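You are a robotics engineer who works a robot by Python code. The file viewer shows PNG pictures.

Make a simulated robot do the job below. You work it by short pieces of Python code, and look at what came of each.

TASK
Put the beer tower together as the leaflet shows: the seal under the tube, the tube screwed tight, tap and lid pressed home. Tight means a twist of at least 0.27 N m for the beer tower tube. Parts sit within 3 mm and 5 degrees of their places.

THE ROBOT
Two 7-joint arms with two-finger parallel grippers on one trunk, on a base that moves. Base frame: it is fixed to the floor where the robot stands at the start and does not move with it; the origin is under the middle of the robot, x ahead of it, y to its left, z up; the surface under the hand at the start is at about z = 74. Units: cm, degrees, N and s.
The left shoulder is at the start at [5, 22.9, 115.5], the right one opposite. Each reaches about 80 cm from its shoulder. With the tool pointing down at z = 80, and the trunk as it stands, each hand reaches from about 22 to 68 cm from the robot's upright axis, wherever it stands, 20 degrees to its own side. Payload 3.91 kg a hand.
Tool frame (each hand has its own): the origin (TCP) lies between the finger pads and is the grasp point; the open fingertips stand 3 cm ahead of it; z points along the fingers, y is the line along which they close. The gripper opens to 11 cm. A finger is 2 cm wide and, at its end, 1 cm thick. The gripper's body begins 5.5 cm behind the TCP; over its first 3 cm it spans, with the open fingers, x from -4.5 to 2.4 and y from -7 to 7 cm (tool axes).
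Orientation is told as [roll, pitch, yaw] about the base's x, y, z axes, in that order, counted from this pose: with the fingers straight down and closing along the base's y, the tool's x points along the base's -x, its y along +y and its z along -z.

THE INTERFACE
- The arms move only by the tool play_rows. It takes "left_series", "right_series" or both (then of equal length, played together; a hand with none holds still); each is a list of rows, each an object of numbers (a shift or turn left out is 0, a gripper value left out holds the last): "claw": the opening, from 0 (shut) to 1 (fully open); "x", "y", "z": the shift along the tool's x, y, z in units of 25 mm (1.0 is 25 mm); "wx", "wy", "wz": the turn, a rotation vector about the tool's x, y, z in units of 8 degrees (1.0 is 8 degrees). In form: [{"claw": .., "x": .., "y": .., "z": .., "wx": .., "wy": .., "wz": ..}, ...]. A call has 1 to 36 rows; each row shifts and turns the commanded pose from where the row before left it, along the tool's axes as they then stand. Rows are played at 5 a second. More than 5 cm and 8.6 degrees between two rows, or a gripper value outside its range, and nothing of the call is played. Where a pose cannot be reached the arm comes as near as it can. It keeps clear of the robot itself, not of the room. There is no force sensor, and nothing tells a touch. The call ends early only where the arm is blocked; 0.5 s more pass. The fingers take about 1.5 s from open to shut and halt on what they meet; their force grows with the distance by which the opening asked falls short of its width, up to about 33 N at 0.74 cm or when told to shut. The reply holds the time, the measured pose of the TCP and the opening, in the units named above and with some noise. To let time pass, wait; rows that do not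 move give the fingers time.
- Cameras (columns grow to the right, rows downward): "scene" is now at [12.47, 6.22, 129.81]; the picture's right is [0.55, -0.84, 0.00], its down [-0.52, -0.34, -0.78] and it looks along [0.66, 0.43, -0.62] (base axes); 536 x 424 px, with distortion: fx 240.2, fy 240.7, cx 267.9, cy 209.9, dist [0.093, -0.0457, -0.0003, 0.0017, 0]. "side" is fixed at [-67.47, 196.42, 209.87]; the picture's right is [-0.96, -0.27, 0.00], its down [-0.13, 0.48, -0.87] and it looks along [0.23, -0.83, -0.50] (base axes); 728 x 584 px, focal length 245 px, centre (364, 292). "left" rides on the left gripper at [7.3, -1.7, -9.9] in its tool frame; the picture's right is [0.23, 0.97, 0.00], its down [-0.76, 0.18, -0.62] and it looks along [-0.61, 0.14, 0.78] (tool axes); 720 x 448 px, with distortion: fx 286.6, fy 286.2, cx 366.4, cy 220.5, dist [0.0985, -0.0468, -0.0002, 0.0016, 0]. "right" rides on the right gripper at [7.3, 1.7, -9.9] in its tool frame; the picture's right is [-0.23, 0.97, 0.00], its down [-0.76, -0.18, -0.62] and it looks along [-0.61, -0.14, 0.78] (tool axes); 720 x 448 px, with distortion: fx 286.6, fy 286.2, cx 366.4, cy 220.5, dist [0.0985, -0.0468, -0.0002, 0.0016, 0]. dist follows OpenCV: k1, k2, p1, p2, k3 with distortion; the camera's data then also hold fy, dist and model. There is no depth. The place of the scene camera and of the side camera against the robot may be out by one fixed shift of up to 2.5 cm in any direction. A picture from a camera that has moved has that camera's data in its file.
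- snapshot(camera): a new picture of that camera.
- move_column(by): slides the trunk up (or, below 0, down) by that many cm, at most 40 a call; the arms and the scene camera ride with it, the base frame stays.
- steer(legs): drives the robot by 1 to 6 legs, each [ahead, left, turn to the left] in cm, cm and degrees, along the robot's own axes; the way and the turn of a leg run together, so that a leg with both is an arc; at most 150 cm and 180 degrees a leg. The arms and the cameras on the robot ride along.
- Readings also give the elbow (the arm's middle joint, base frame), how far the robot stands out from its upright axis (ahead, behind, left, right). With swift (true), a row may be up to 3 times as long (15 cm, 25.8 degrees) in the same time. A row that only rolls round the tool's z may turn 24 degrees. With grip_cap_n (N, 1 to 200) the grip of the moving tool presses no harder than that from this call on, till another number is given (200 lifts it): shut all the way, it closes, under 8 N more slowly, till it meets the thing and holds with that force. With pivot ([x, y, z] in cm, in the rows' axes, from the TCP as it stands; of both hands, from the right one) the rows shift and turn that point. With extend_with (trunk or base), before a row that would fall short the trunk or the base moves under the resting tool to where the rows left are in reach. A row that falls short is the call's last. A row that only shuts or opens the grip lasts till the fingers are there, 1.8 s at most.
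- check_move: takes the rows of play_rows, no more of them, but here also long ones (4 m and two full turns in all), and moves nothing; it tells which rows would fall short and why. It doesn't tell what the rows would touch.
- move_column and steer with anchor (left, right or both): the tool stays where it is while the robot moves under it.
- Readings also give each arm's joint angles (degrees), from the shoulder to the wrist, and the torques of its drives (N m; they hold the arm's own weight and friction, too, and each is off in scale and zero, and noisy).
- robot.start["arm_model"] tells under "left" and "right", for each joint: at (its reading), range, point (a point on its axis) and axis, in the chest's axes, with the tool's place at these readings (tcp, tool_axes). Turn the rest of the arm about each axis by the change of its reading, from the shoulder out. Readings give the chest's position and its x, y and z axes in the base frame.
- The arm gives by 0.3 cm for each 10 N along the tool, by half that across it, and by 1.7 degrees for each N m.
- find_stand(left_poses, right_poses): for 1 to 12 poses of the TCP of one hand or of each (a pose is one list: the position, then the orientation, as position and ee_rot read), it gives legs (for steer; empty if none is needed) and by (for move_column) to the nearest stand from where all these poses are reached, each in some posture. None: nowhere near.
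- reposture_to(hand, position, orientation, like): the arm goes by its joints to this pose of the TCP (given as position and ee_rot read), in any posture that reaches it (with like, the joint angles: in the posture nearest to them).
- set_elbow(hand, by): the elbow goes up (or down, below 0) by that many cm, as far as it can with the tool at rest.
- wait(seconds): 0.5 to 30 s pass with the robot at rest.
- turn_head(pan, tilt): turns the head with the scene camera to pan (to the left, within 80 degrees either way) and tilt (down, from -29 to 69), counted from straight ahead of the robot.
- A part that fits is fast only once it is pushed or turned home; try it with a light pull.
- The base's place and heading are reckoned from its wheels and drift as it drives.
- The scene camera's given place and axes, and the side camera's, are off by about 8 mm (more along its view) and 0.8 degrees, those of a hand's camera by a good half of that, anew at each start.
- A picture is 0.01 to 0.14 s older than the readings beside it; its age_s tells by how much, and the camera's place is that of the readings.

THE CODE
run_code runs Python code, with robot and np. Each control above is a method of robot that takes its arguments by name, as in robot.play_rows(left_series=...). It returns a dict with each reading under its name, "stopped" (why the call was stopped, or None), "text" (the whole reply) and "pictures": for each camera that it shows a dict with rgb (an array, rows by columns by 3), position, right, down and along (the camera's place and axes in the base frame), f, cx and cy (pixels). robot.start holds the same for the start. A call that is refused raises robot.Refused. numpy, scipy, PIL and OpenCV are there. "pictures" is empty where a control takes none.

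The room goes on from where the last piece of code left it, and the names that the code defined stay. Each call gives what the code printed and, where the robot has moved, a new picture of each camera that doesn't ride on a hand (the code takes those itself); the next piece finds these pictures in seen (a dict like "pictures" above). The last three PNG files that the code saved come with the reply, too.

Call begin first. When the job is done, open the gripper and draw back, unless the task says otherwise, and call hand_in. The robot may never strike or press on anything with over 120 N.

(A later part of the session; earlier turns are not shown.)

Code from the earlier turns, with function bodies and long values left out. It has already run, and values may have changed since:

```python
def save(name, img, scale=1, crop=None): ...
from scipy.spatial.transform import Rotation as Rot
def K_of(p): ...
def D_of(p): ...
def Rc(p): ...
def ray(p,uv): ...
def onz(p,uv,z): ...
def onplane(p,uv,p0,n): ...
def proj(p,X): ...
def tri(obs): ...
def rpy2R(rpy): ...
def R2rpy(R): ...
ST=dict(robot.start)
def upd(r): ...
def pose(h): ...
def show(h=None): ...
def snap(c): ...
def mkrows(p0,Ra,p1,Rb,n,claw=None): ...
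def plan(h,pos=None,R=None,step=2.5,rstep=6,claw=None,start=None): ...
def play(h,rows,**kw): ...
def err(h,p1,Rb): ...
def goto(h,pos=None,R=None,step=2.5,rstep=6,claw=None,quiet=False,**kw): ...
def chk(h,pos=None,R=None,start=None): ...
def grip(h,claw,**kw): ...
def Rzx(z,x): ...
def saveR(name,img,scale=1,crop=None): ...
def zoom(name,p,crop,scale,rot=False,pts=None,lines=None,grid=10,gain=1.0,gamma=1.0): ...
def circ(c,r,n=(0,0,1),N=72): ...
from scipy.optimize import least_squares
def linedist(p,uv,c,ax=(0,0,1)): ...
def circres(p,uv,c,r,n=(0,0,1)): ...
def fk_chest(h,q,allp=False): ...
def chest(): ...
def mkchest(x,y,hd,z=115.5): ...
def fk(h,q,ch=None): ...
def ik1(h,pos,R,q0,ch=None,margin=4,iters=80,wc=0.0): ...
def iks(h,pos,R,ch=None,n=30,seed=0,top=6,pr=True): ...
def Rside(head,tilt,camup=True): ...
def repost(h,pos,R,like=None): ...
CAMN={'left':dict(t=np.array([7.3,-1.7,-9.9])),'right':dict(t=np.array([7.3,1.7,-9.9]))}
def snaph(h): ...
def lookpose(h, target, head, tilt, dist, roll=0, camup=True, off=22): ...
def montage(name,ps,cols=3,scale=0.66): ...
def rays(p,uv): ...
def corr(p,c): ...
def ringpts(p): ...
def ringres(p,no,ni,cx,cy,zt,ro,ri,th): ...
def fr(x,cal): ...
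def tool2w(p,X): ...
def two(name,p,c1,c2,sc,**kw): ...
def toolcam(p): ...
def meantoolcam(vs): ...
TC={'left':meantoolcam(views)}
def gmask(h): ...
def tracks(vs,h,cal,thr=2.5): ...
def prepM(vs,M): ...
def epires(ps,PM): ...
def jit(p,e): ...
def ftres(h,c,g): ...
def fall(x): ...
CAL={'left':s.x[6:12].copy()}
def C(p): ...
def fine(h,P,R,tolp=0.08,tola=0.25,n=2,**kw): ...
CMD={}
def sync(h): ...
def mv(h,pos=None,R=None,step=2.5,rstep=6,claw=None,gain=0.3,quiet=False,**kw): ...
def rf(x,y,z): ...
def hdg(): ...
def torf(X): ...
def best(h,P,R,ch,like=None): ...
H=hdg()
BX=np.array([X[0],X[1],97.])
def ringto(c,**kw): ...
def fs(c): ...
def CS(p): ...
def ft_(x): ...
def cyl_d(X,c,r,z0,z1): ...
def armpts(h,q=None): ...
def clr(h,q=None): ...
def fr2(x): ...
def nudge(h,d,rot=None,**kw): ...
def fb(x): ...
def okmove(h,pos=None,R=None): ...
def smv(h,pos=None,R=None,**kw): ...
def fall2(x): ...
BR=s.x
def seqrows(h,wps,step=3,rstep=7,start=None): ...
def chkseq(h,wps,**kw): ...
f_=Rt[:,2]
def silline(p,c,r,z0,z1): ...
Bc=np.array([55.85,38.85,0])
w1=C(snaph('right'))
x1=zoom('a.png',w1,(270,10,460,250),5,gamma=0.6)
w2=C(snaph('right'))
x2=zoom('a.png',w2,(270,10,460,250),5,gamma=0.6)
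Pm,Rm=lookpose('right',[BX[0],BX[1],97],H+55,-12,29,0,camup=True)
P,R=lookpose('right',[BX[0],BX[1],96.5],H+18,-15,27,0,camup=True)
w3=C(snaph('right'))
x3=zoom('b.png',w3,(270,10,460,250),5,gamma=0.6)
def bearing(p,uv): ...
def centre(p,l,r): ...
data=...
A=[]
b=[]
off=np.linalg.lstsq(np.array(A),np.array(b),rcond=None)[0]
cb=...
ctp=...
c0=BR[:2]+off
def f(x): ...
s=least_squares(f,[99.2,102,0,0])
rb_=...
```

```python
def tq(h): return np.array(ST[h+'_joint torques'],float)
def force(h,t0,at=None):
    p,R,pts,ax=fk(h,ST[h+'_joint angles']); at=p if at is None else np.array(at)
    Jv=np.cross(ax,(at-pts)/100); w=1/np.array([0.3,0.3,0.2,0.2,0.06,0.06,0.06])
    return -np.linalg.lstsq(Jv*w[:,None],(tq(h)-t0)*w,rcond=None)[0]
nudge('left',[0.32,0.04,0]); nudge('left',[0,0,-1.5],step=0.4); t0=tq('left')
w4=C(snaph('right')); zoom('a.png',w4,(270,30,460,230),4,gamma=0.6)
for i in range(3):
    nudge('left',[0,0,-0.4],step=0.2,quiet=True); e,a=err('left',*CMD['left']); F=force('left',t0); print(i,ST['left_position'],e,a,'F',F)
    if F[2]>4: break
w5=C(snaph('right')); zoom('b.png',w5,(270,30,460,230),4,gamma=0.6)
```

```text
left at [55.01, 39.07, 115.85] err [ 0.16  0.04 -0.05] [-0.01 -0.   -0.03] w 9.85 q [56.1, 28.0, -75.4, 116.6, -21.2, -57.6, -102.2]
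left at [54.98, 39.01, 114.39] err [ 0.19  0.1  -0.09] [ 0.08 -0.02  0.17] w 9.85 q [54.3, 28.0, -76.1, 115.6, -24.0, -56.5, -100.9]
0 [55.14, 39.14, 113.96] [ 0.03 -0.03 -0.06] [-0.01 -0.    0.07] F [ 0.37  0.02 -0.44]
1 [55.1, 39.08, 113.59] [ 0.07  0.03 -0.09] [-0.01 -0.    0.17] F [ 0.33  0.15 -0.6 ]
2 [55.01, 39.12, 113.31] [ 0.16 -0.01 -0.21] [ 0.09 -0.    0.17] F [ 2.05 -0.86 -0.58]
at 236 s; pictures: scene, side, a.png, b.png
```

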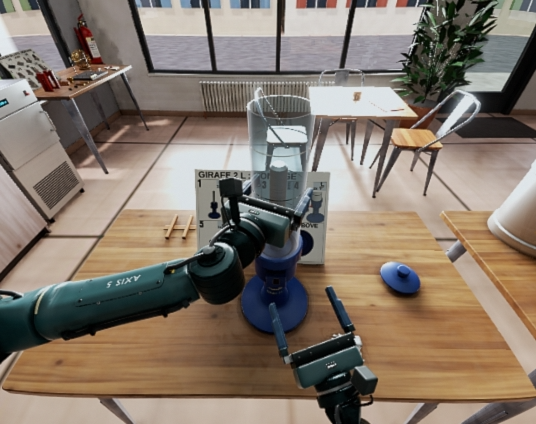

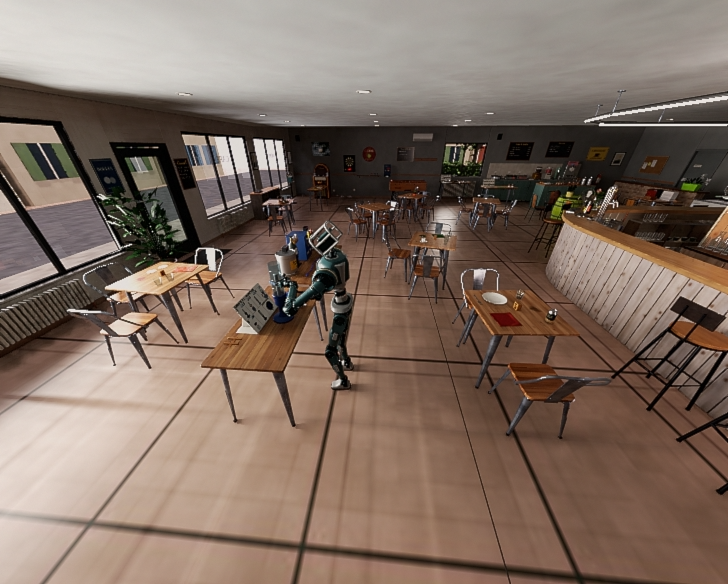

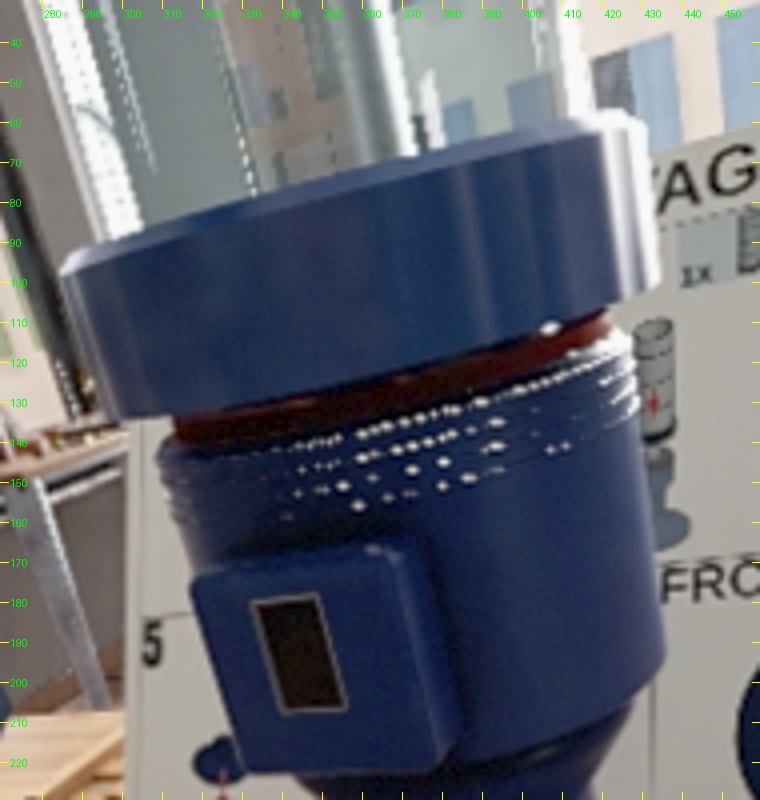

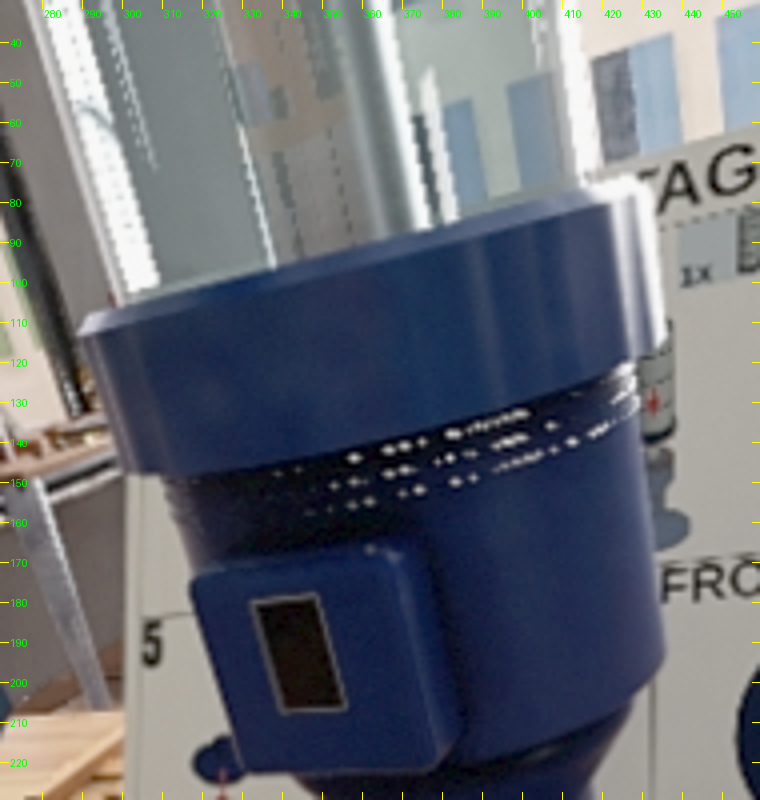

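```python
def wrench(h,t0,at=None):
    p,R,pts,ax=fk(h,ST[h+'_joint angles']); at=p if at is None else np.array(at)
    J=np.c_[np.cross(ax,(at-pts)/100),ax]; w=1/np.array([0.3,0.3,0.2,0.2,0.06,0.06,0.06])
    return -np.linalg.lstsq(J*w[:,None],(tq(h)-t0)*w,rcond=None)[0]
for i in range(8):
    nudge('left',[0,0,-0.2],step=0.2,quiet=True); e,a=err('left',*CMD['left']); F=force('left',t0); print(i,ST['left_position'],e,a,'F',F,wrench('left',t0))
    if F[2]>6 or np.linalg.norm(F)>12: break
w6=C(snaph('right')); x6=zoom('b.png',w6,(270,30,460,230),5,gamma=0.6)
```

```text
0 [55.09, 39.2, 112.93] [ 0.08 -0.09 -0.03] [ 0.18 -0.06  0.17] F [ 1.39  1.31 -0.29] [ 0.02  5.41  0.57 -0.1   0.22 -0.82]
1 [55.09, 39.2, 112.93] [ 0.08 -0.09 -0.23] [ 0.27 -0.08  0.17] F [1.53 2.55 3.04] [ 0.44  5.55  4.48  0.02  0.39 -0.6 ]
2 [55.09, 39.2, 112.93] [ 0.08 -0.09 -0.43] [ 0.28 -0.08  0.07] F [2.48 2.45 5.06] [ 1.54  5.04  6.28 -0.05  0.32 -0.51]
3 [55.09, 39.2, 112.93] [ 0.08 -0.09 -0.63] [ 0.28 -0.02  0.17] F [2.52 2.97 8.7 ] [ 1.74  5.48  8.48 -0.14 -0.09 -0.51]
at 239 s; pictures: scene, side, b.png
```

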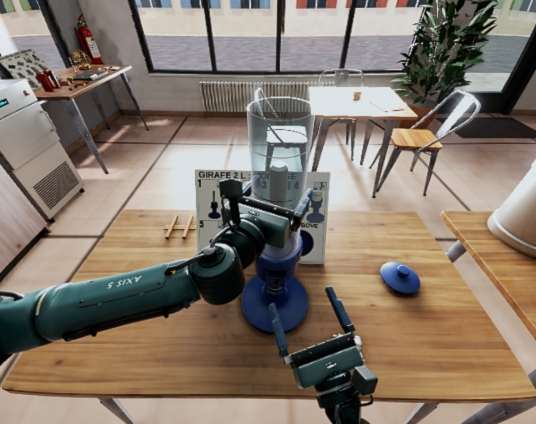

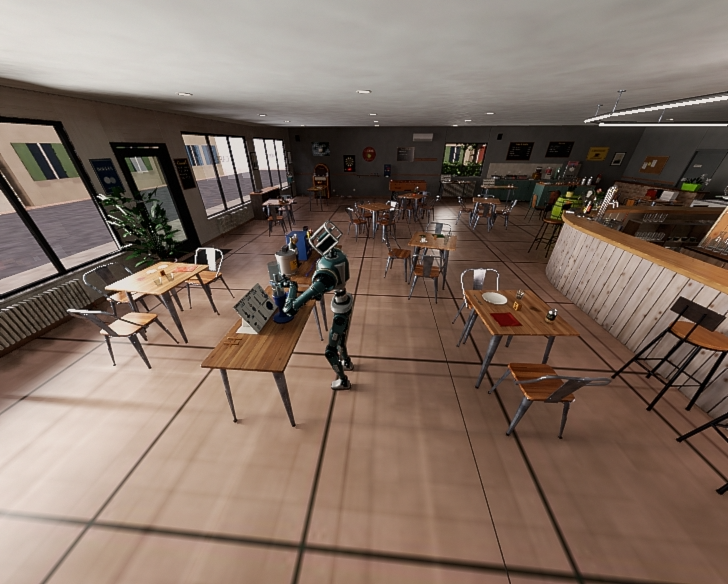

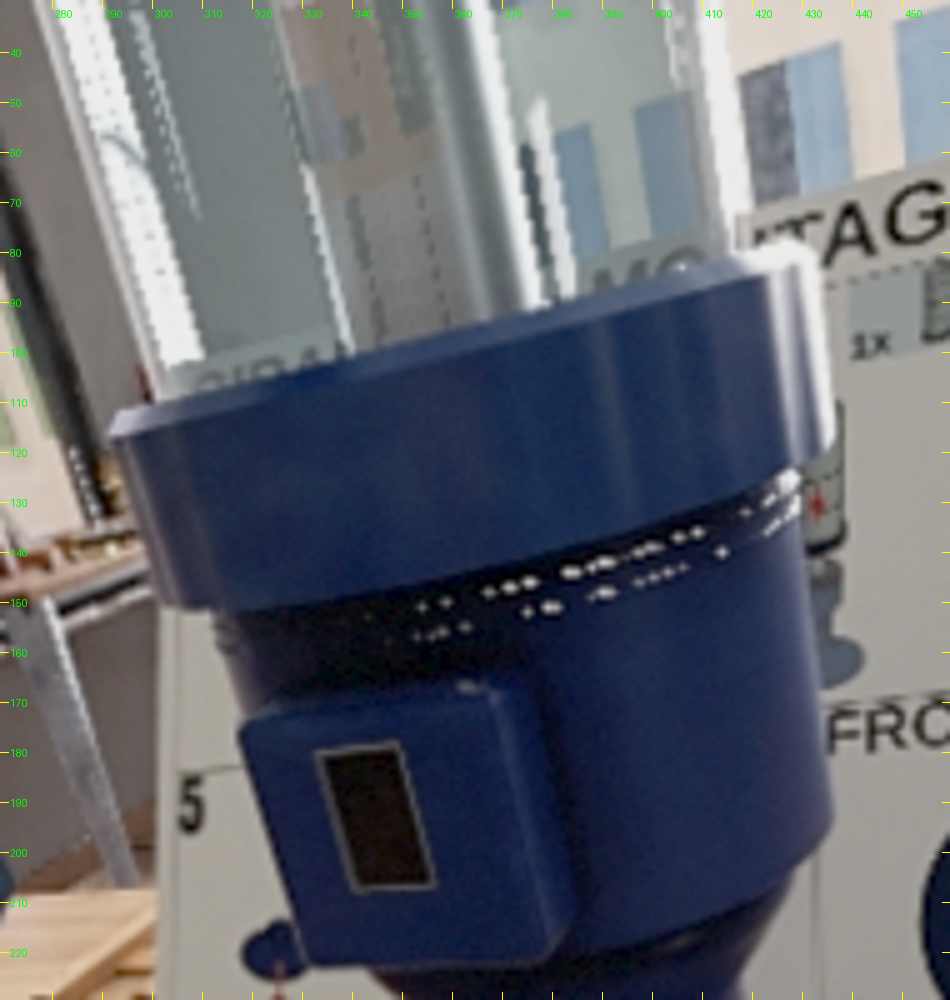

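```python
nudge('left',[0,0,0.3]); print(force('left',t0))
Rn=Rside(H+55,15); fn=np.array([Rn[0,2],Rn[1,2],0]); fn/=np.linalg.norm(fn)
NK=np.array([BR[0],BR[1],83.2])
Pn=NK-1.5*Rn[:,2]
wps=[(Pn-14*fn+[0,0,6],Rn),(Pn-10*fn+[0,0,1],Rn),(Pn,Rn)]
if chkseq('right',wps):
    mv('right',*wps[0]); mv('right',*wps[1],step=1.5); mv('right',Pn-5*fn,Rn,step=1)
n1=C(snaph('right')); y1=zoom('a.png',n1,(220,0,560,290),4,gamma=0.6,lines=silline(n1,NK,3.0,80,86.5))
```

```text
left at [55.09, 39.2, 112.93] err [ 0.08 -0.09 -0.33] [0.28 0.05 0.17] w 9.85 q [52.6, 27.8, -76.4, 114.2, -26.7, -55.3, -99.4]
[3.55 1.84 5.78]
11 every row is in reach
right at [50.08, 24.67, 89.6] err [-0.24 -0.18 -0.01] [-0.18  0.1   0.18] w 11.01 q [52.0, 55.8, -104.8, 97.5, -118.5, -25.3, -4.7]
right at [51.34, 28.25, 84.67] err [ 0.   -0.05 -0.08] [-0.19  0.08  0.18] w 11.01 q [48.6, 44.4, -104.7, 84.0, -118.5, -28.4, -3.8]
right at [53.2, 32.92, 83.55] err [ 0.02 -0.08  0.04] [-0.2   0.03 -0.31] w 11.01 q [49.5, 35.7, -104.3, 75.7, -118.1, -27.1, -1.7]
at 245 s; pictures: scene, side, a.png
```

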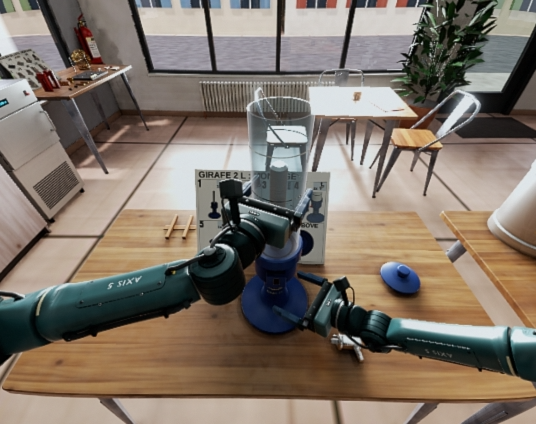

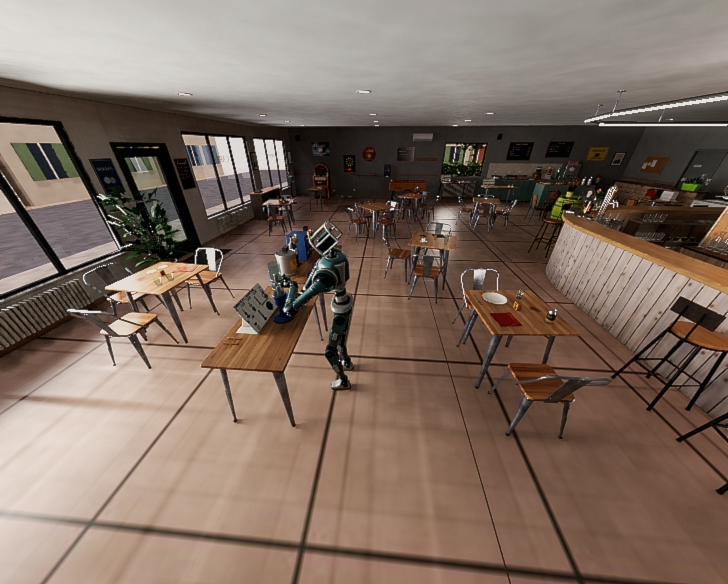

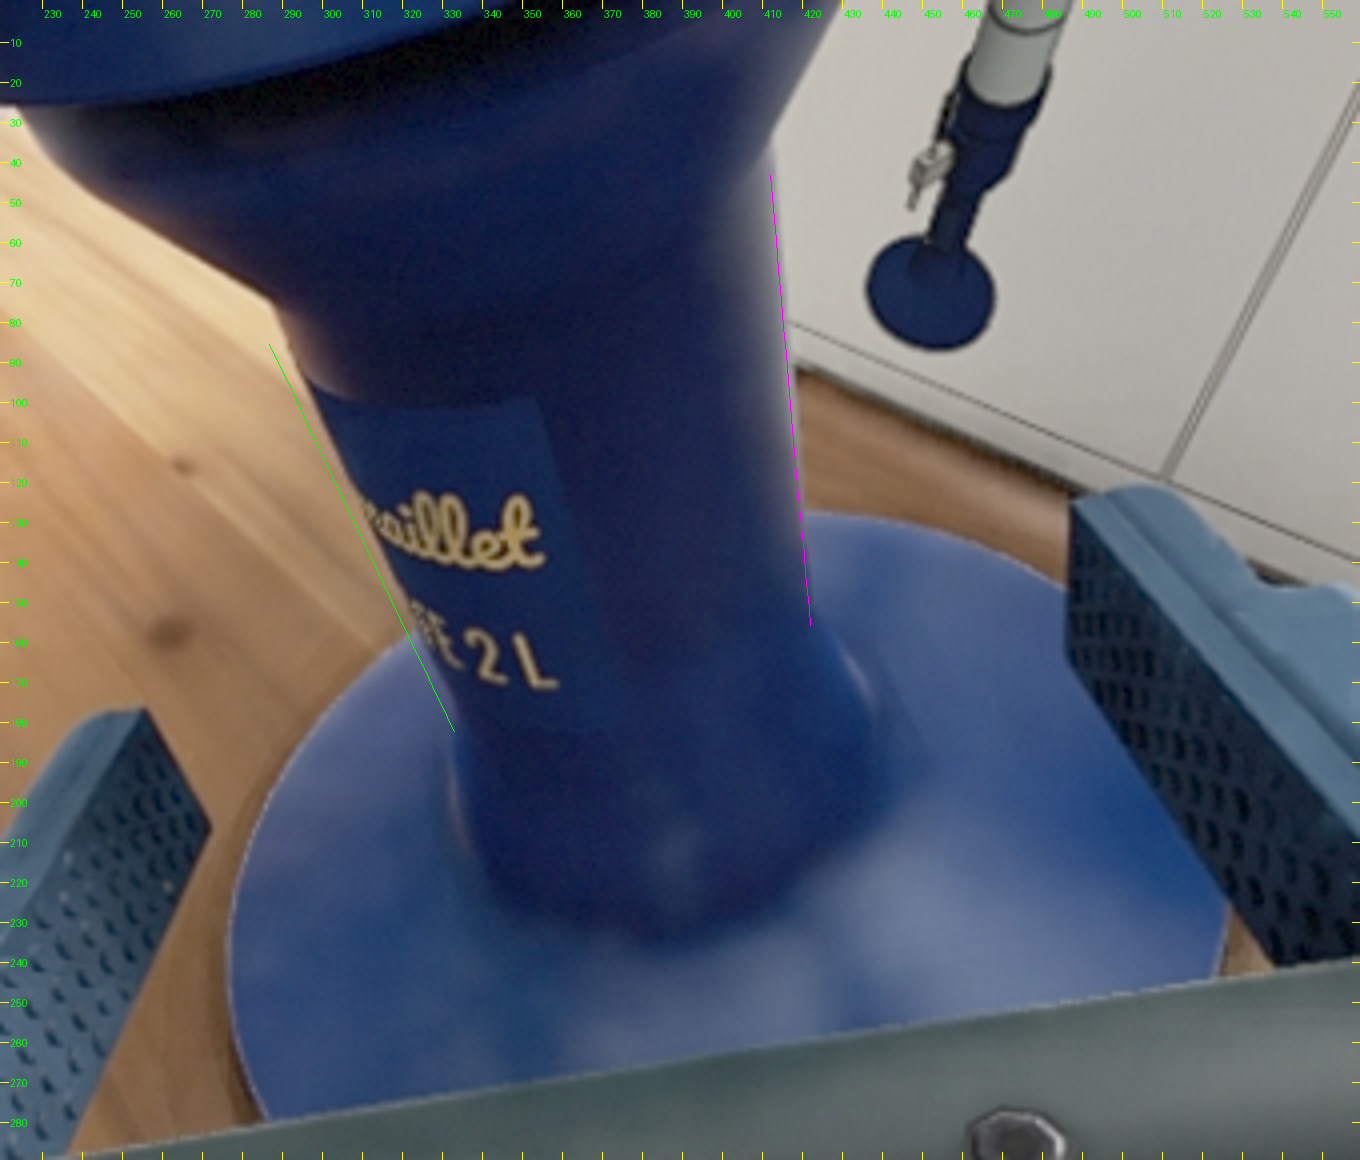

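```python
NK=NK+0.1*Rn[:,1]; Pn=NK-1.5*Rn[:,2]
mv('right',Pn,Rn,step=0.7); tr0=tq('right')
grip('right',0,grip_cap_n=200); upd(robot.wait(seconds=0.7)); show()
print('R force',force('right',tr0),'L force',force('left',t0), wrench('left',t0))
n2=C(snaph('right')); save('r.png',n2['rgb'],1.3)
l2=C(snaph('left')); save('l.png',l2['rgb'],1.3)
```

```text
right at [55.14, 37.43, 83.59] err [ 0.05  0.   -0.  ] [-0.3   0.06 -0.41] w 11.01 q [51.1, 27.7, -104.1, 68.1, -117.6, -25.4, 0.9]
right grip 5.98
left [55.07, 39.19, 112.93] [118.0, 89.8, -74.1] w 9.85 q [52.6, 27.8, -76.4, 114.2, -26.7, -55.3, -99.4] el [23.25, 69.96, 109.74]
right [55.03, 37.46, 83.7] [0.7, 75.0, -111.3] w 5.98 q [50.7, 27.8, -103.3, 68.7, -117.0, -24.6, -0.3] el [38.03, 0.35, 108.17]
t 249.2 base [4.26, 28.74, 13.0] chest [4.41, 29.1, 126.57] stopped None
R force [ 1.14  3.89 -1.5 ] L force [2.67 2.45 6.61] [ 2.19  4.09  6.23 -0.15 -0.13 -0.33]
at 249 s; pictures: scene, side, r.png, l.png
```

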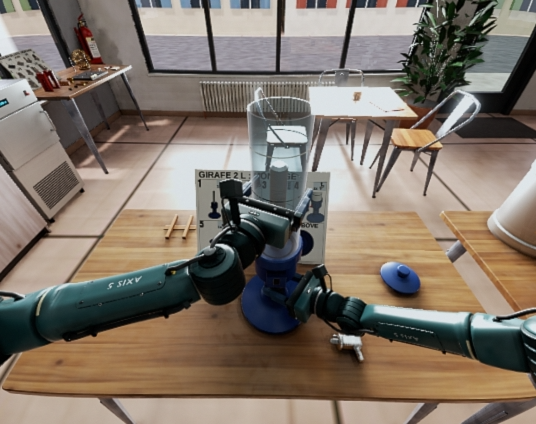

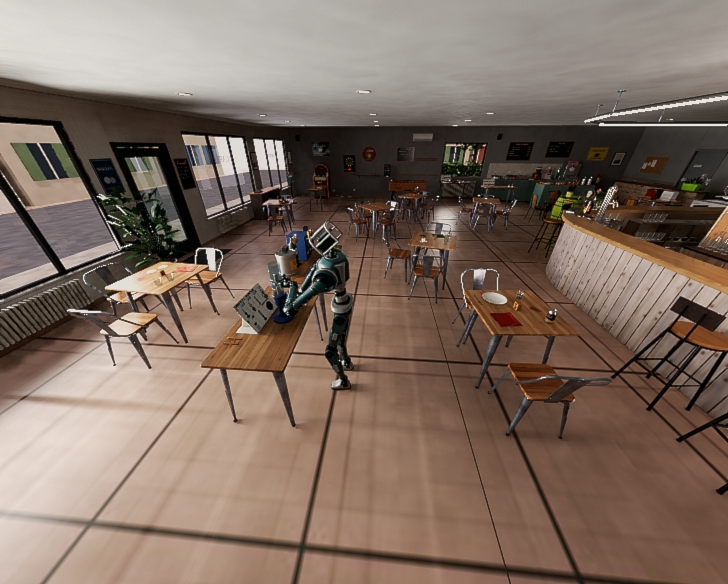

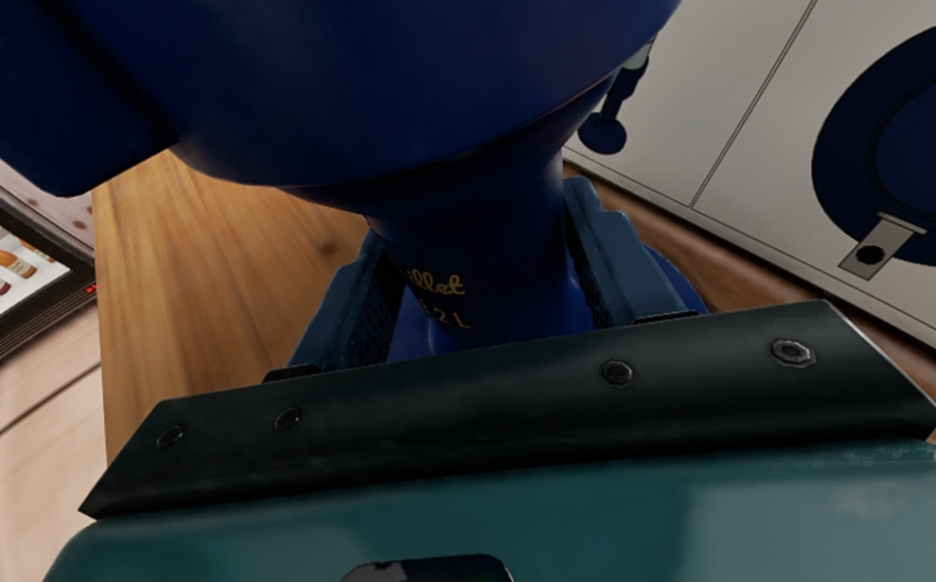

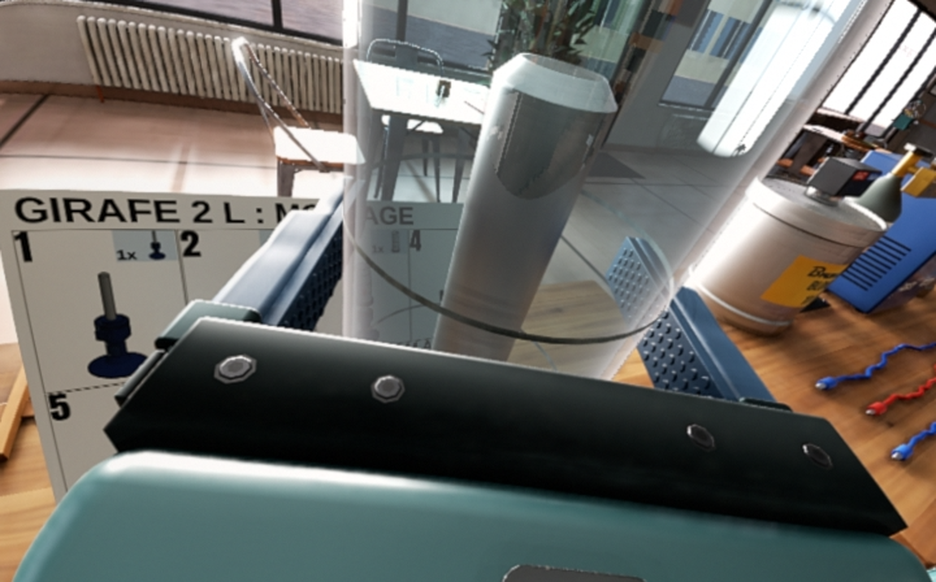

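```python
tc=corr(TC['left'],CAL['left'])
ul=zoom('a.png',l2,(240,0,700,300),3,gamma=0.9,lines=silline(l2,l2['tp']+0.9*l2['tR'][:,2],5.0,108,121))
def arc(h,c,deg,dz=0,rstep=4,**kw):
    P,R=CMD[h]; n=max(1,int(np.ceil(abs(deg)/rstep))); rows=[]; st=(P,R); c=np.array([c[0],c[1],0.])
    for i in range(1,n+1):
        Q=Rot.from_euler('z',deg*i/n,degrees=True).as_matrix(); Pi=c+Q@(P-c)+[0,0,dz*i/n]; Ri=Q@R
        rows+=mkrows(st[0],st[1],Pi,Ri,1); st=(Pi,Ri)
    t=robot.check_move(**{h+'_series':rows[:36]})['text']
    if not t.startswith('every row'): print('CHECK',t); return None
    r=play(h,rows,**kw); CMD[h]=st
    return r
AX=CMD['left'][0]+0.9*f_; print(AX)
tr1=tq('right')
for i in range(2):
    r=arc('left',AX,-12,dz=-0.02,rstep=3); e,a=err('left',*CMD['left'])
    print(ST['left_position'],e,a,'L',wrench('left',t0,at=AX),'R',wrench('right',tr1,at=NK),r['stopped'])
```

```text
[ 56.05  38.93 112.6 ]
[55.05, 39.24, 112.97] [ 0.18  0.05 -0.39] [ 0.28  0.06 -0.03] L [ 4.07  0.06  2.22 -1.29 -2.22  0.07] R [-1.57  1.01  0.96 -0.61 -0.35 -0.92] None
[55.13, 39.33, 112.98] [ 0.19  0.13 -0.42] [ 0.28 -0.06  0.37] L [ 3.38  0.42 -5.09 -4.38 -5.63 -0.21] R [-0.15 -4.43  0.84  0.26  0.93  1.94] None
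at 251 s; pictures: scene, side, a.png
```

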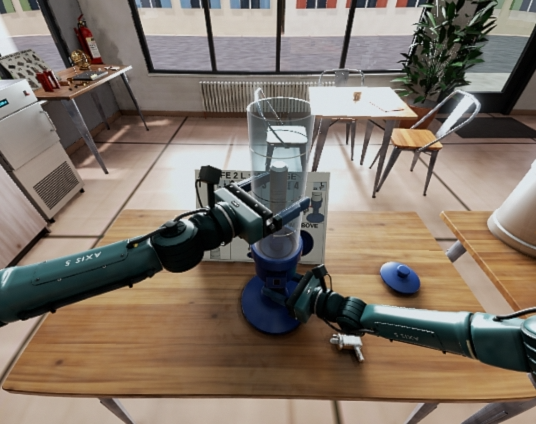

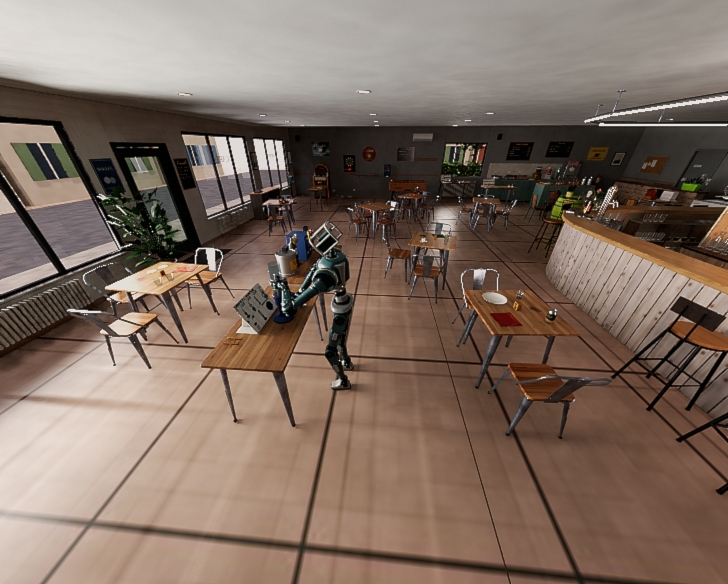

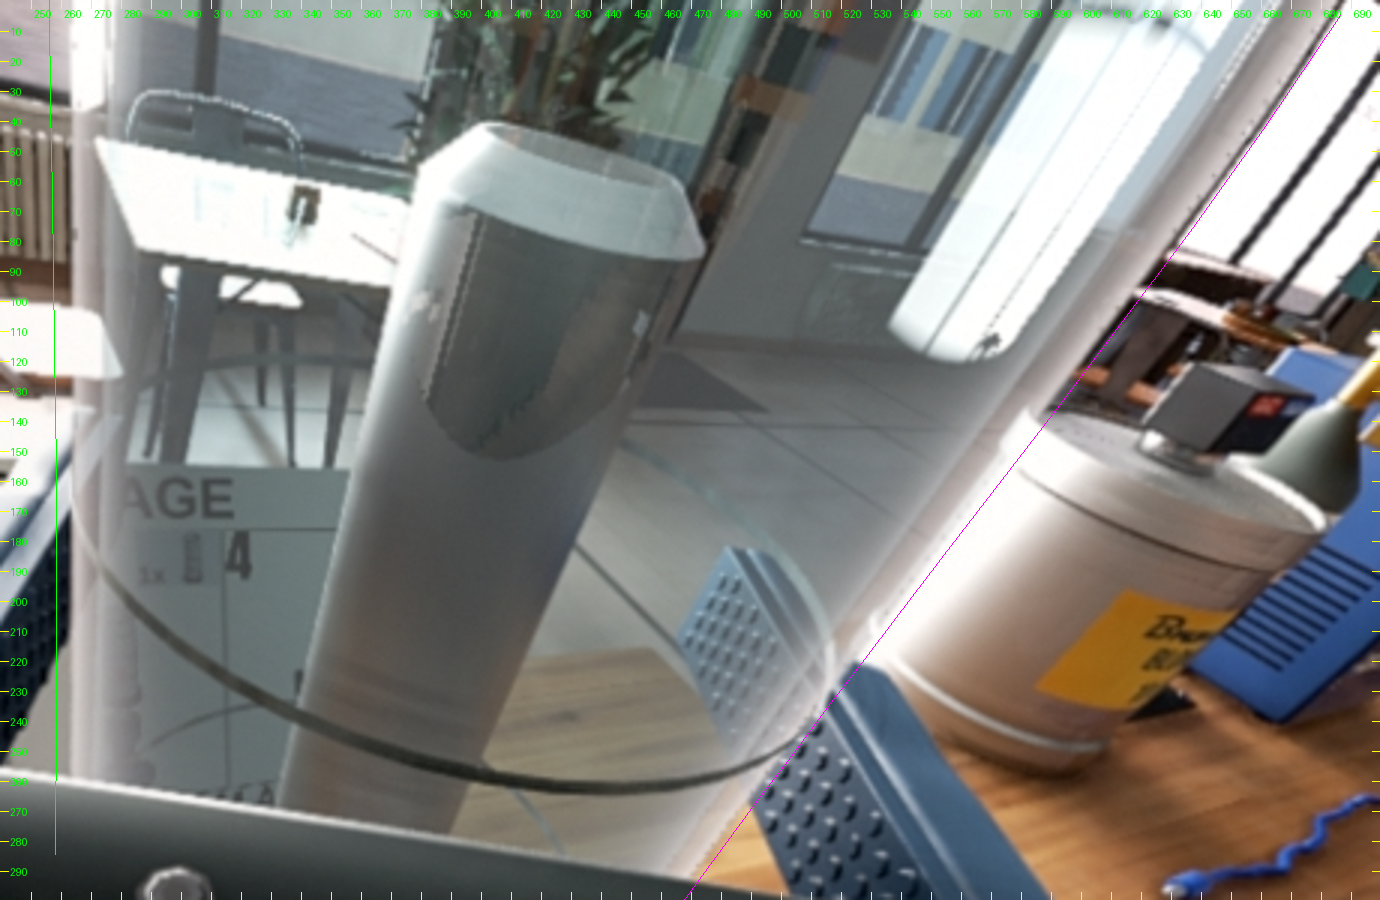

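```python
nudge('left',[-0.12,-0.08,0.1],quiet=True)
AX=CMD['left'][0]+1.15*CMD['left'][1][:,2]; print(AX)
for i in range(3):
    r=arc('left',AX,-11,dz=-0.02,rstep=3)
    if r is None: break
    e,a=err('left',*CMD['left']); er,ar=err('right',*CMD['right'])
    print(ST['left_position'],e,a,'R',er,ar,ST['left_joint angles'],r['stopped'])
n3=C(snaph('right')); montage('m.png',[n2,n3],cols=2,scale=1)
p=CS(snap('scene')); zoom('b.png',p,(220,190,340,330),6,gamma=0.7)
```

```text
[ 56.13  38.7  112.66]
[55.32, 39.44, 112.9] [ 0.03  0.1  -0.26] [ 0.25 -0.14 -0.03] R [0.05 0.   0.06] [ 0.23  0.06 -0.01] [58.0, 38.8, -75.0, 104.1, -22.6, -2.0, -92.3] None
[55.34, 39.46, 112.98] [ 0.18  0.21 -0.36] [ 0.16 -0.09 -0.03] R [0.04 0.01 0.06] [ 0.32  0.03 -0.21] [59.0, 37.8, -73.2, 96.5, -22.1, 15.8, -91.9] None
[55.53, 39.5, 112.92] [ 0.19  0.27 -0.32] [ 0.18 -0.22  0.27] R [0.02 0.02 0.06] [ 0.32  0.03 -0.31] [61.0, 34.7, -72.5, 86.8, -21.3, 33.4, -92.2] None
at 255 s; pictures: scene, side, m.png, b.png
```

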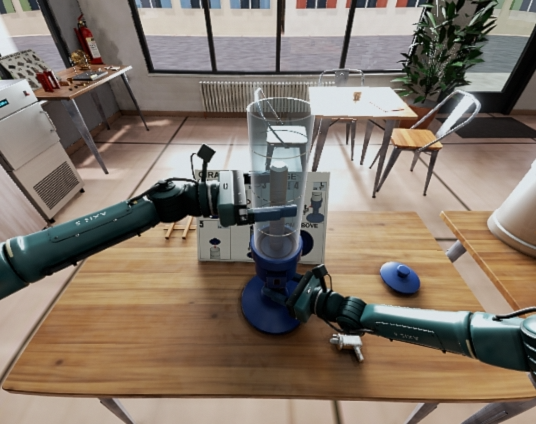

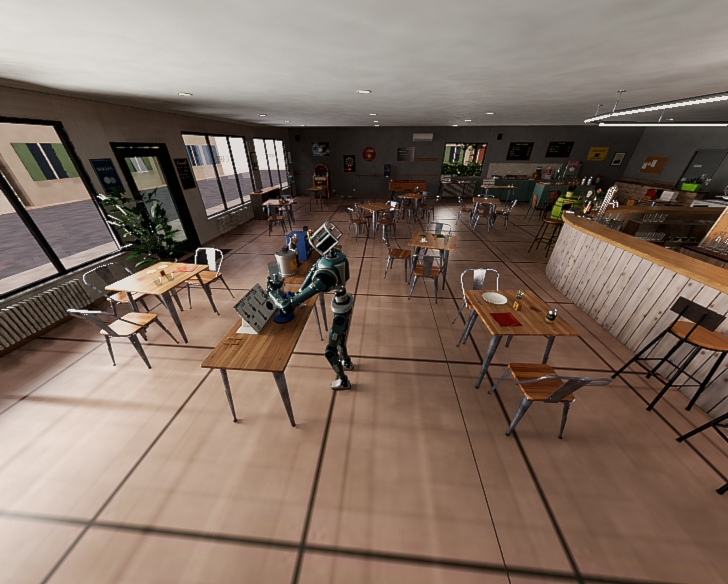

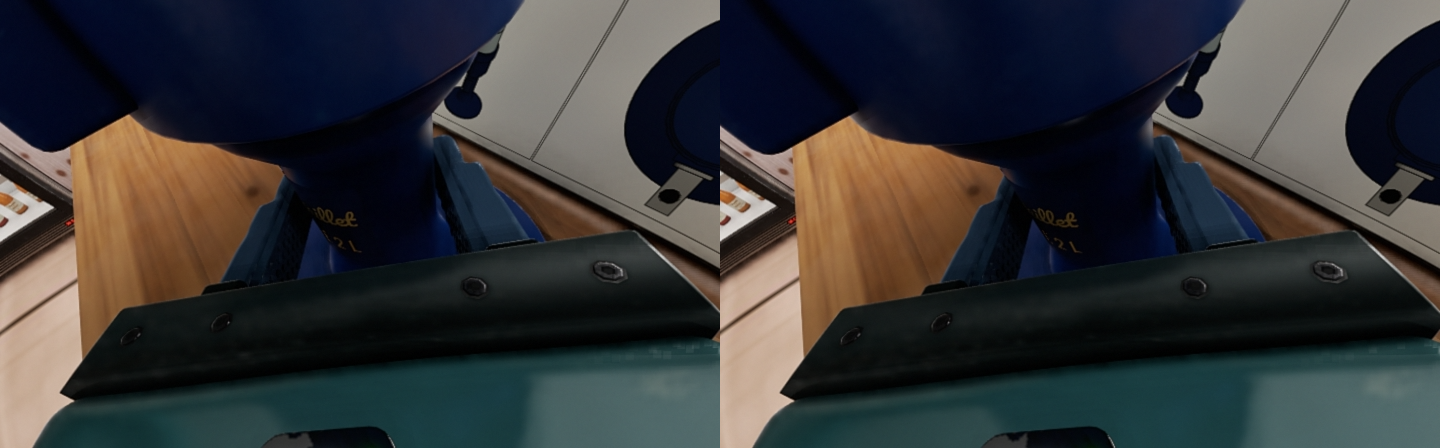

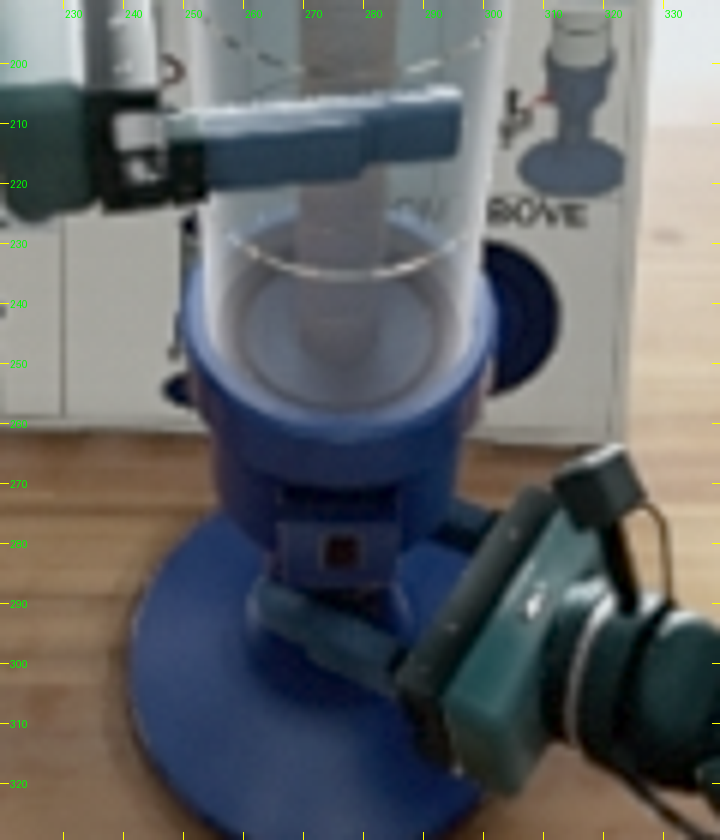

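```python
nudge('left',[-0.12,-0.2,0.25],quiet=True)
grip('left',1.0); upd(robot.wait(seconds=0.5)); sync('left'); show('left')
fl=CMD['left'][1][:,2]
l3=C(snaph('left'))
nudge('left',-4*fl,step=0.8); nudge('left',-8*fl,step=1.5)
l4=C(snaph('left')); montage('m.png',[l3,l4],cols=2,scale=1)
for z in(127,132):
  for yaw in(0,90,180,270):
    print(z,yaw); iks('left',[55.9,38.8,z],rpy2R([0,0,H+yaw]),n=16,top=2)
```

```text
left grip 10.99
left [55.55, 39.65, 112.95] [104.2, 89.6, -144.7] w 10.99 q [61.2, 34.8, -72.5, 86.9, -21.3, 33.2, -92.0] el [23.41, 73.39, 114.29]
t 257.7 base [4.26, 28.74, 13.0] chest [4.37, 29.0, 126.68] stopped None
left at [54.07, 43.42, 113.08] err [ 0.04 -0.04 -0.14] [-0.04  0.09 -0.  ] w 10.99 q [59.2, 40.5, -70.3, 89.3, -20.6, 36.8, -92.6]
left at [51.26, 50.81, 113.03] err [-0.03  0.04 -0.1 ] [-0.17  0.24  0.  ] w 10.99 q [56.6, 51.0, -67.5, 90.8, -16.3, 45.6, -95.5]
127 0
  m16 [ 128.   -7. -126.   49.  -37.   90. -137.] elbow [ 29.  53. 144.]
  m14 [ 115.   -2.  -96.   49.  -67.  101. -128.] elbow [ 32.  56. 139.]
127 90
  m13 [ 131.   -9. -134.   49.  -28.   88.  -50.] elbow [ 29.  52. 145.]
  m4 [105.  -3. -74.  49. -88. 111. -36.] elbow [ 34.  56. 135.]
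127 180
  m11 [ 131.  -10. -136.   49.  -26.   87.   39.] elbow [ 29.  51. 146.]
  m9 [ 109.   -2.  -84.   49.  102. -106. -126.] elbow [ 33.  56. 137.]
127 270
  m19 [ 121.   -3. -109.   49.  -54.   96.  139.] elbow [ 31.  55. 142.]
132 0
  m13 [ 129.  -10. -125.   38.  -36.   99. -140.] elbow [ 29.  51. 145.]
  m12 [ 123.   -7. -109.   38.  -52.  103. -136.] elbow [ 30.  52. 143.]
132 90
  m12 [ 130.  -11. -130.   38.  -30.   98.  -52.] elbow [ 29.  50. 145.]
  m4 [115.  -6. -84.  38. -76. 111. -42.] elbow [ 32.  53. 140.]
132 180
  m11 [ 131.  -12. -133.   38.  -28.   97.   37.] elbow [ 29.  50. 145.]
  m5 [ 116.   -6.  -87.   38.  107. -110. -132.] elbow [ 32.  53. 140.]
132 270
  m11 [ 122.   -7. -105.   38.  -55.  104.  135.] elbow [ 31.  53. 143.]
  m7 [ 118.   -6.  -93.   38.  113. -108.  -43.] elbow [ 31.  53. 141.]
at 261 s; pictures: scene, side, m.png
```

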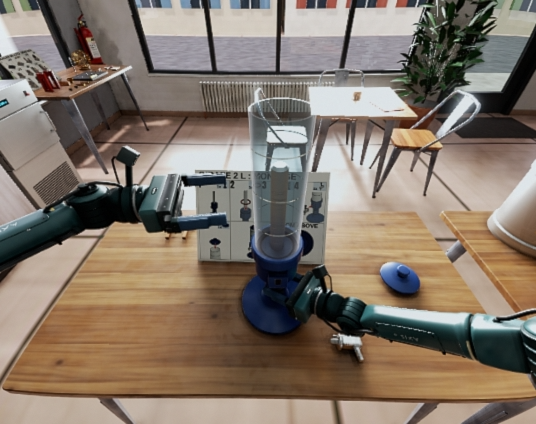

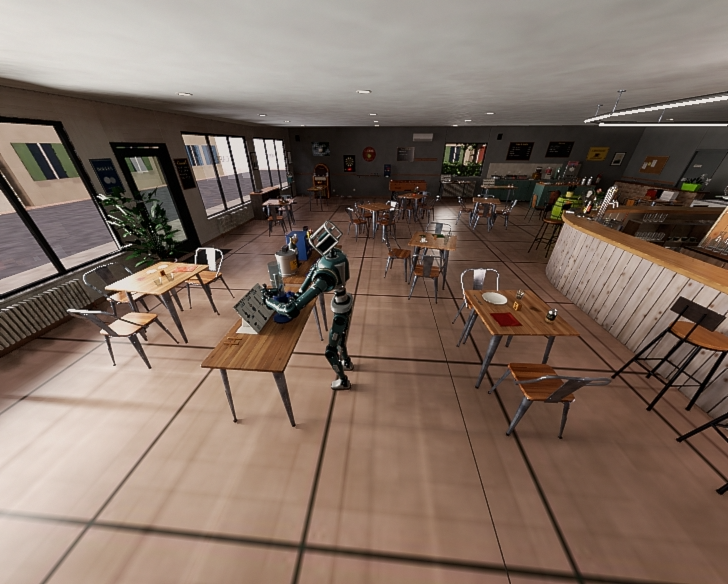

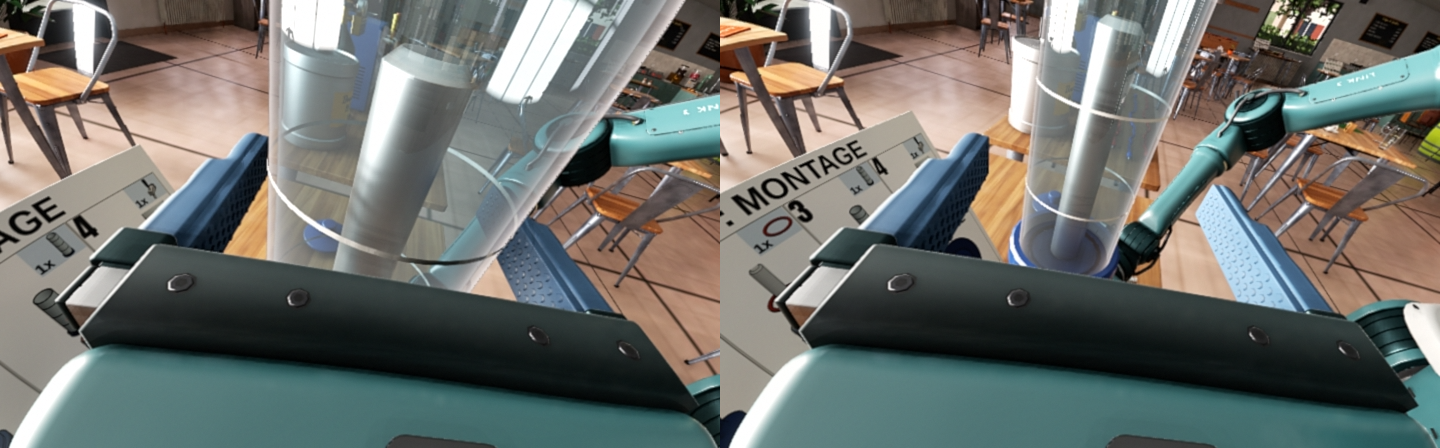

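```python
PrefL,RrefL=lookpose('left',[55.9,38.8,96.5],H-60,-10,27,0,camup=True); print(torf(PrefL))
smv('left',PrefL,RrefL)
ref1=C(snaph('left')); z1=zoom('a.png',ref1,(270,30,470,230),5,gamma=0.6)
smv('left',rf(46,28,122),Rside(H-50,20))
Pd=rf(47,26,133); Rd=rpy2R([0,0,H+290])
q,ok=ik1('left',Pd,Rd,[125,20,-118,70,-45,95,150]); print(q,ok)
```

```text
[45.58 11.57 96.62]
left at [46.11, 50.62, 96.79] err [-0.1  -0.15 -0.17] [-0.2   0.21  0.45] w 10.99 q [14.9, 42.2, -46.8, 89.7, -3.9, 37.8, -136.7]
left at [42.71, 66.54, 122.12] err [ 0.02  0.01 -0.12] [ 0.14  0.02 -0.14] w 10.99 q [62.4, 89.9, -58.6, 117.7, -46.2, 31.8, -45.3]
[ 140.5    38.92 -121.39   80.39  -53.98  100.46  144.01] True
at 267 s; pictures: scene, side, a.png
```

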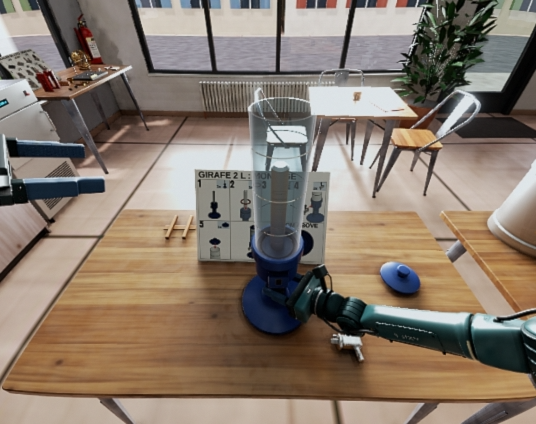

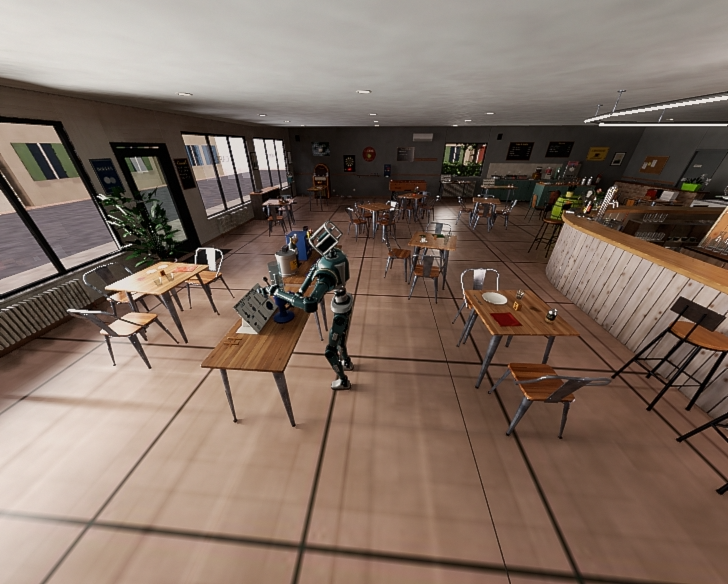

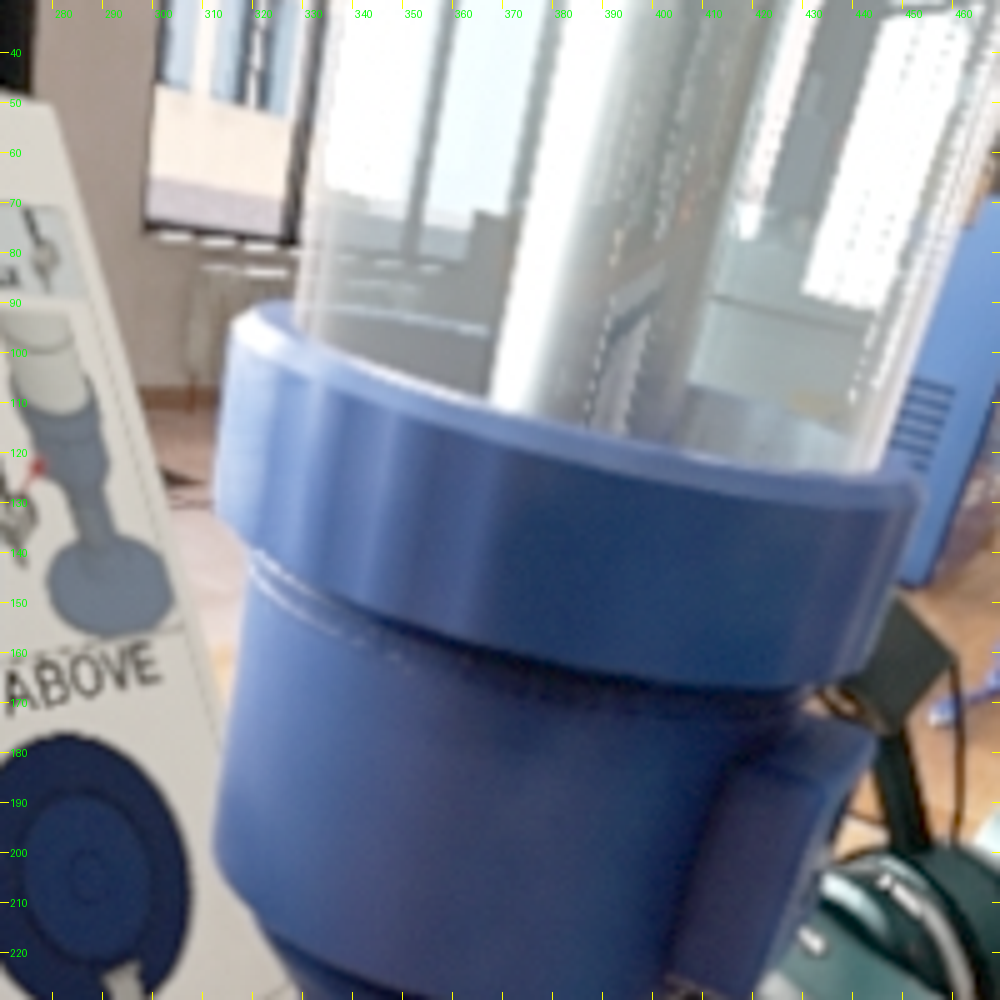

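```python
def handpts(h,q):
    p,R,pts,ax=fk(h,q); c=CAMN[h]['t']
    loc=np.array([[0,6.5,3],[0,-6.5,3],[2.4,7,-5.5],[2.4,-7,-5.5],[-4.5,7,-5.5],[-4.5,-7,-5.5],[-4.5,7,-10],[-4.5,-7,-10],c+[2.5,0,0],c+[2.5,0,-3],c+[0,2.5,0],c+[0,-2.5,0]])
    return p+loc@R.T
def pathclr(h,q0,q1,top=130):
    m=1e9;mz=1e9
    for t in np.linspace(0,1,25):
        q=np.array(q0)*(1-t)+np.array(q1)*t; hp=handpts(h,q)
        m=min(m,cyl_d(hp,Bc,6,74,top).min(),cyl_d(armpts(h,q),Bc,6,74,top).min()-5.5); mz=min(mz,hp[:,2].min())
    return round(m,1),round(mz,1)
smv('left',rf(46,36,124),Rside(H-35,25))
Pd=rf(47,33,133)
q,ok=ik1('left',Pd,Rd,q); print(q,ok,pathclr('left',ST['left_joint angles'],q))
repost('left',Pd,Rd,q); sync('left')
TT=np.array([55.9,38.8,0])
Rd2=rpy2R([0,0,H+295])
print(Rd2[:,0],TT-Pd)
chkseq('left',[(TT+[-3,14,133.5],Rd2),(TT+[0,0,133],Rd2),(TT+[0,0,127],Rd2)])
```

```text
left at [41.11, 74.21, 124.26] err [-0.1  -0.02 -0.26] [-0.19 -0.14  0.01] w 10.99 q [67.0, 97.5, -58.3, 115.9, -58.6, 35.2, -27.6]
[ 141.52   45.45 -123.65   77.46  -58.32  103.64  135.3 ] True (np.float64(19.3), np.float64(114.6))
left [42.63, 71.43, 132.97] [0.1, -0.1, -56.9] w 10.99 q [139.8, 46.3, -120.3, 77.8, -59.9, 104.8, 136.6] el [14.32, 76.53, 143.36]
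t 271.6 base [4.26, 28.74, 13.0] chest [4.27, 28.78, 126.6] stopped None
[-0.62  0.79  0.  ] [  13.23  -32.68 -133.  ]
11 every row is in reach
at 272 s; pictures: scene, side
```

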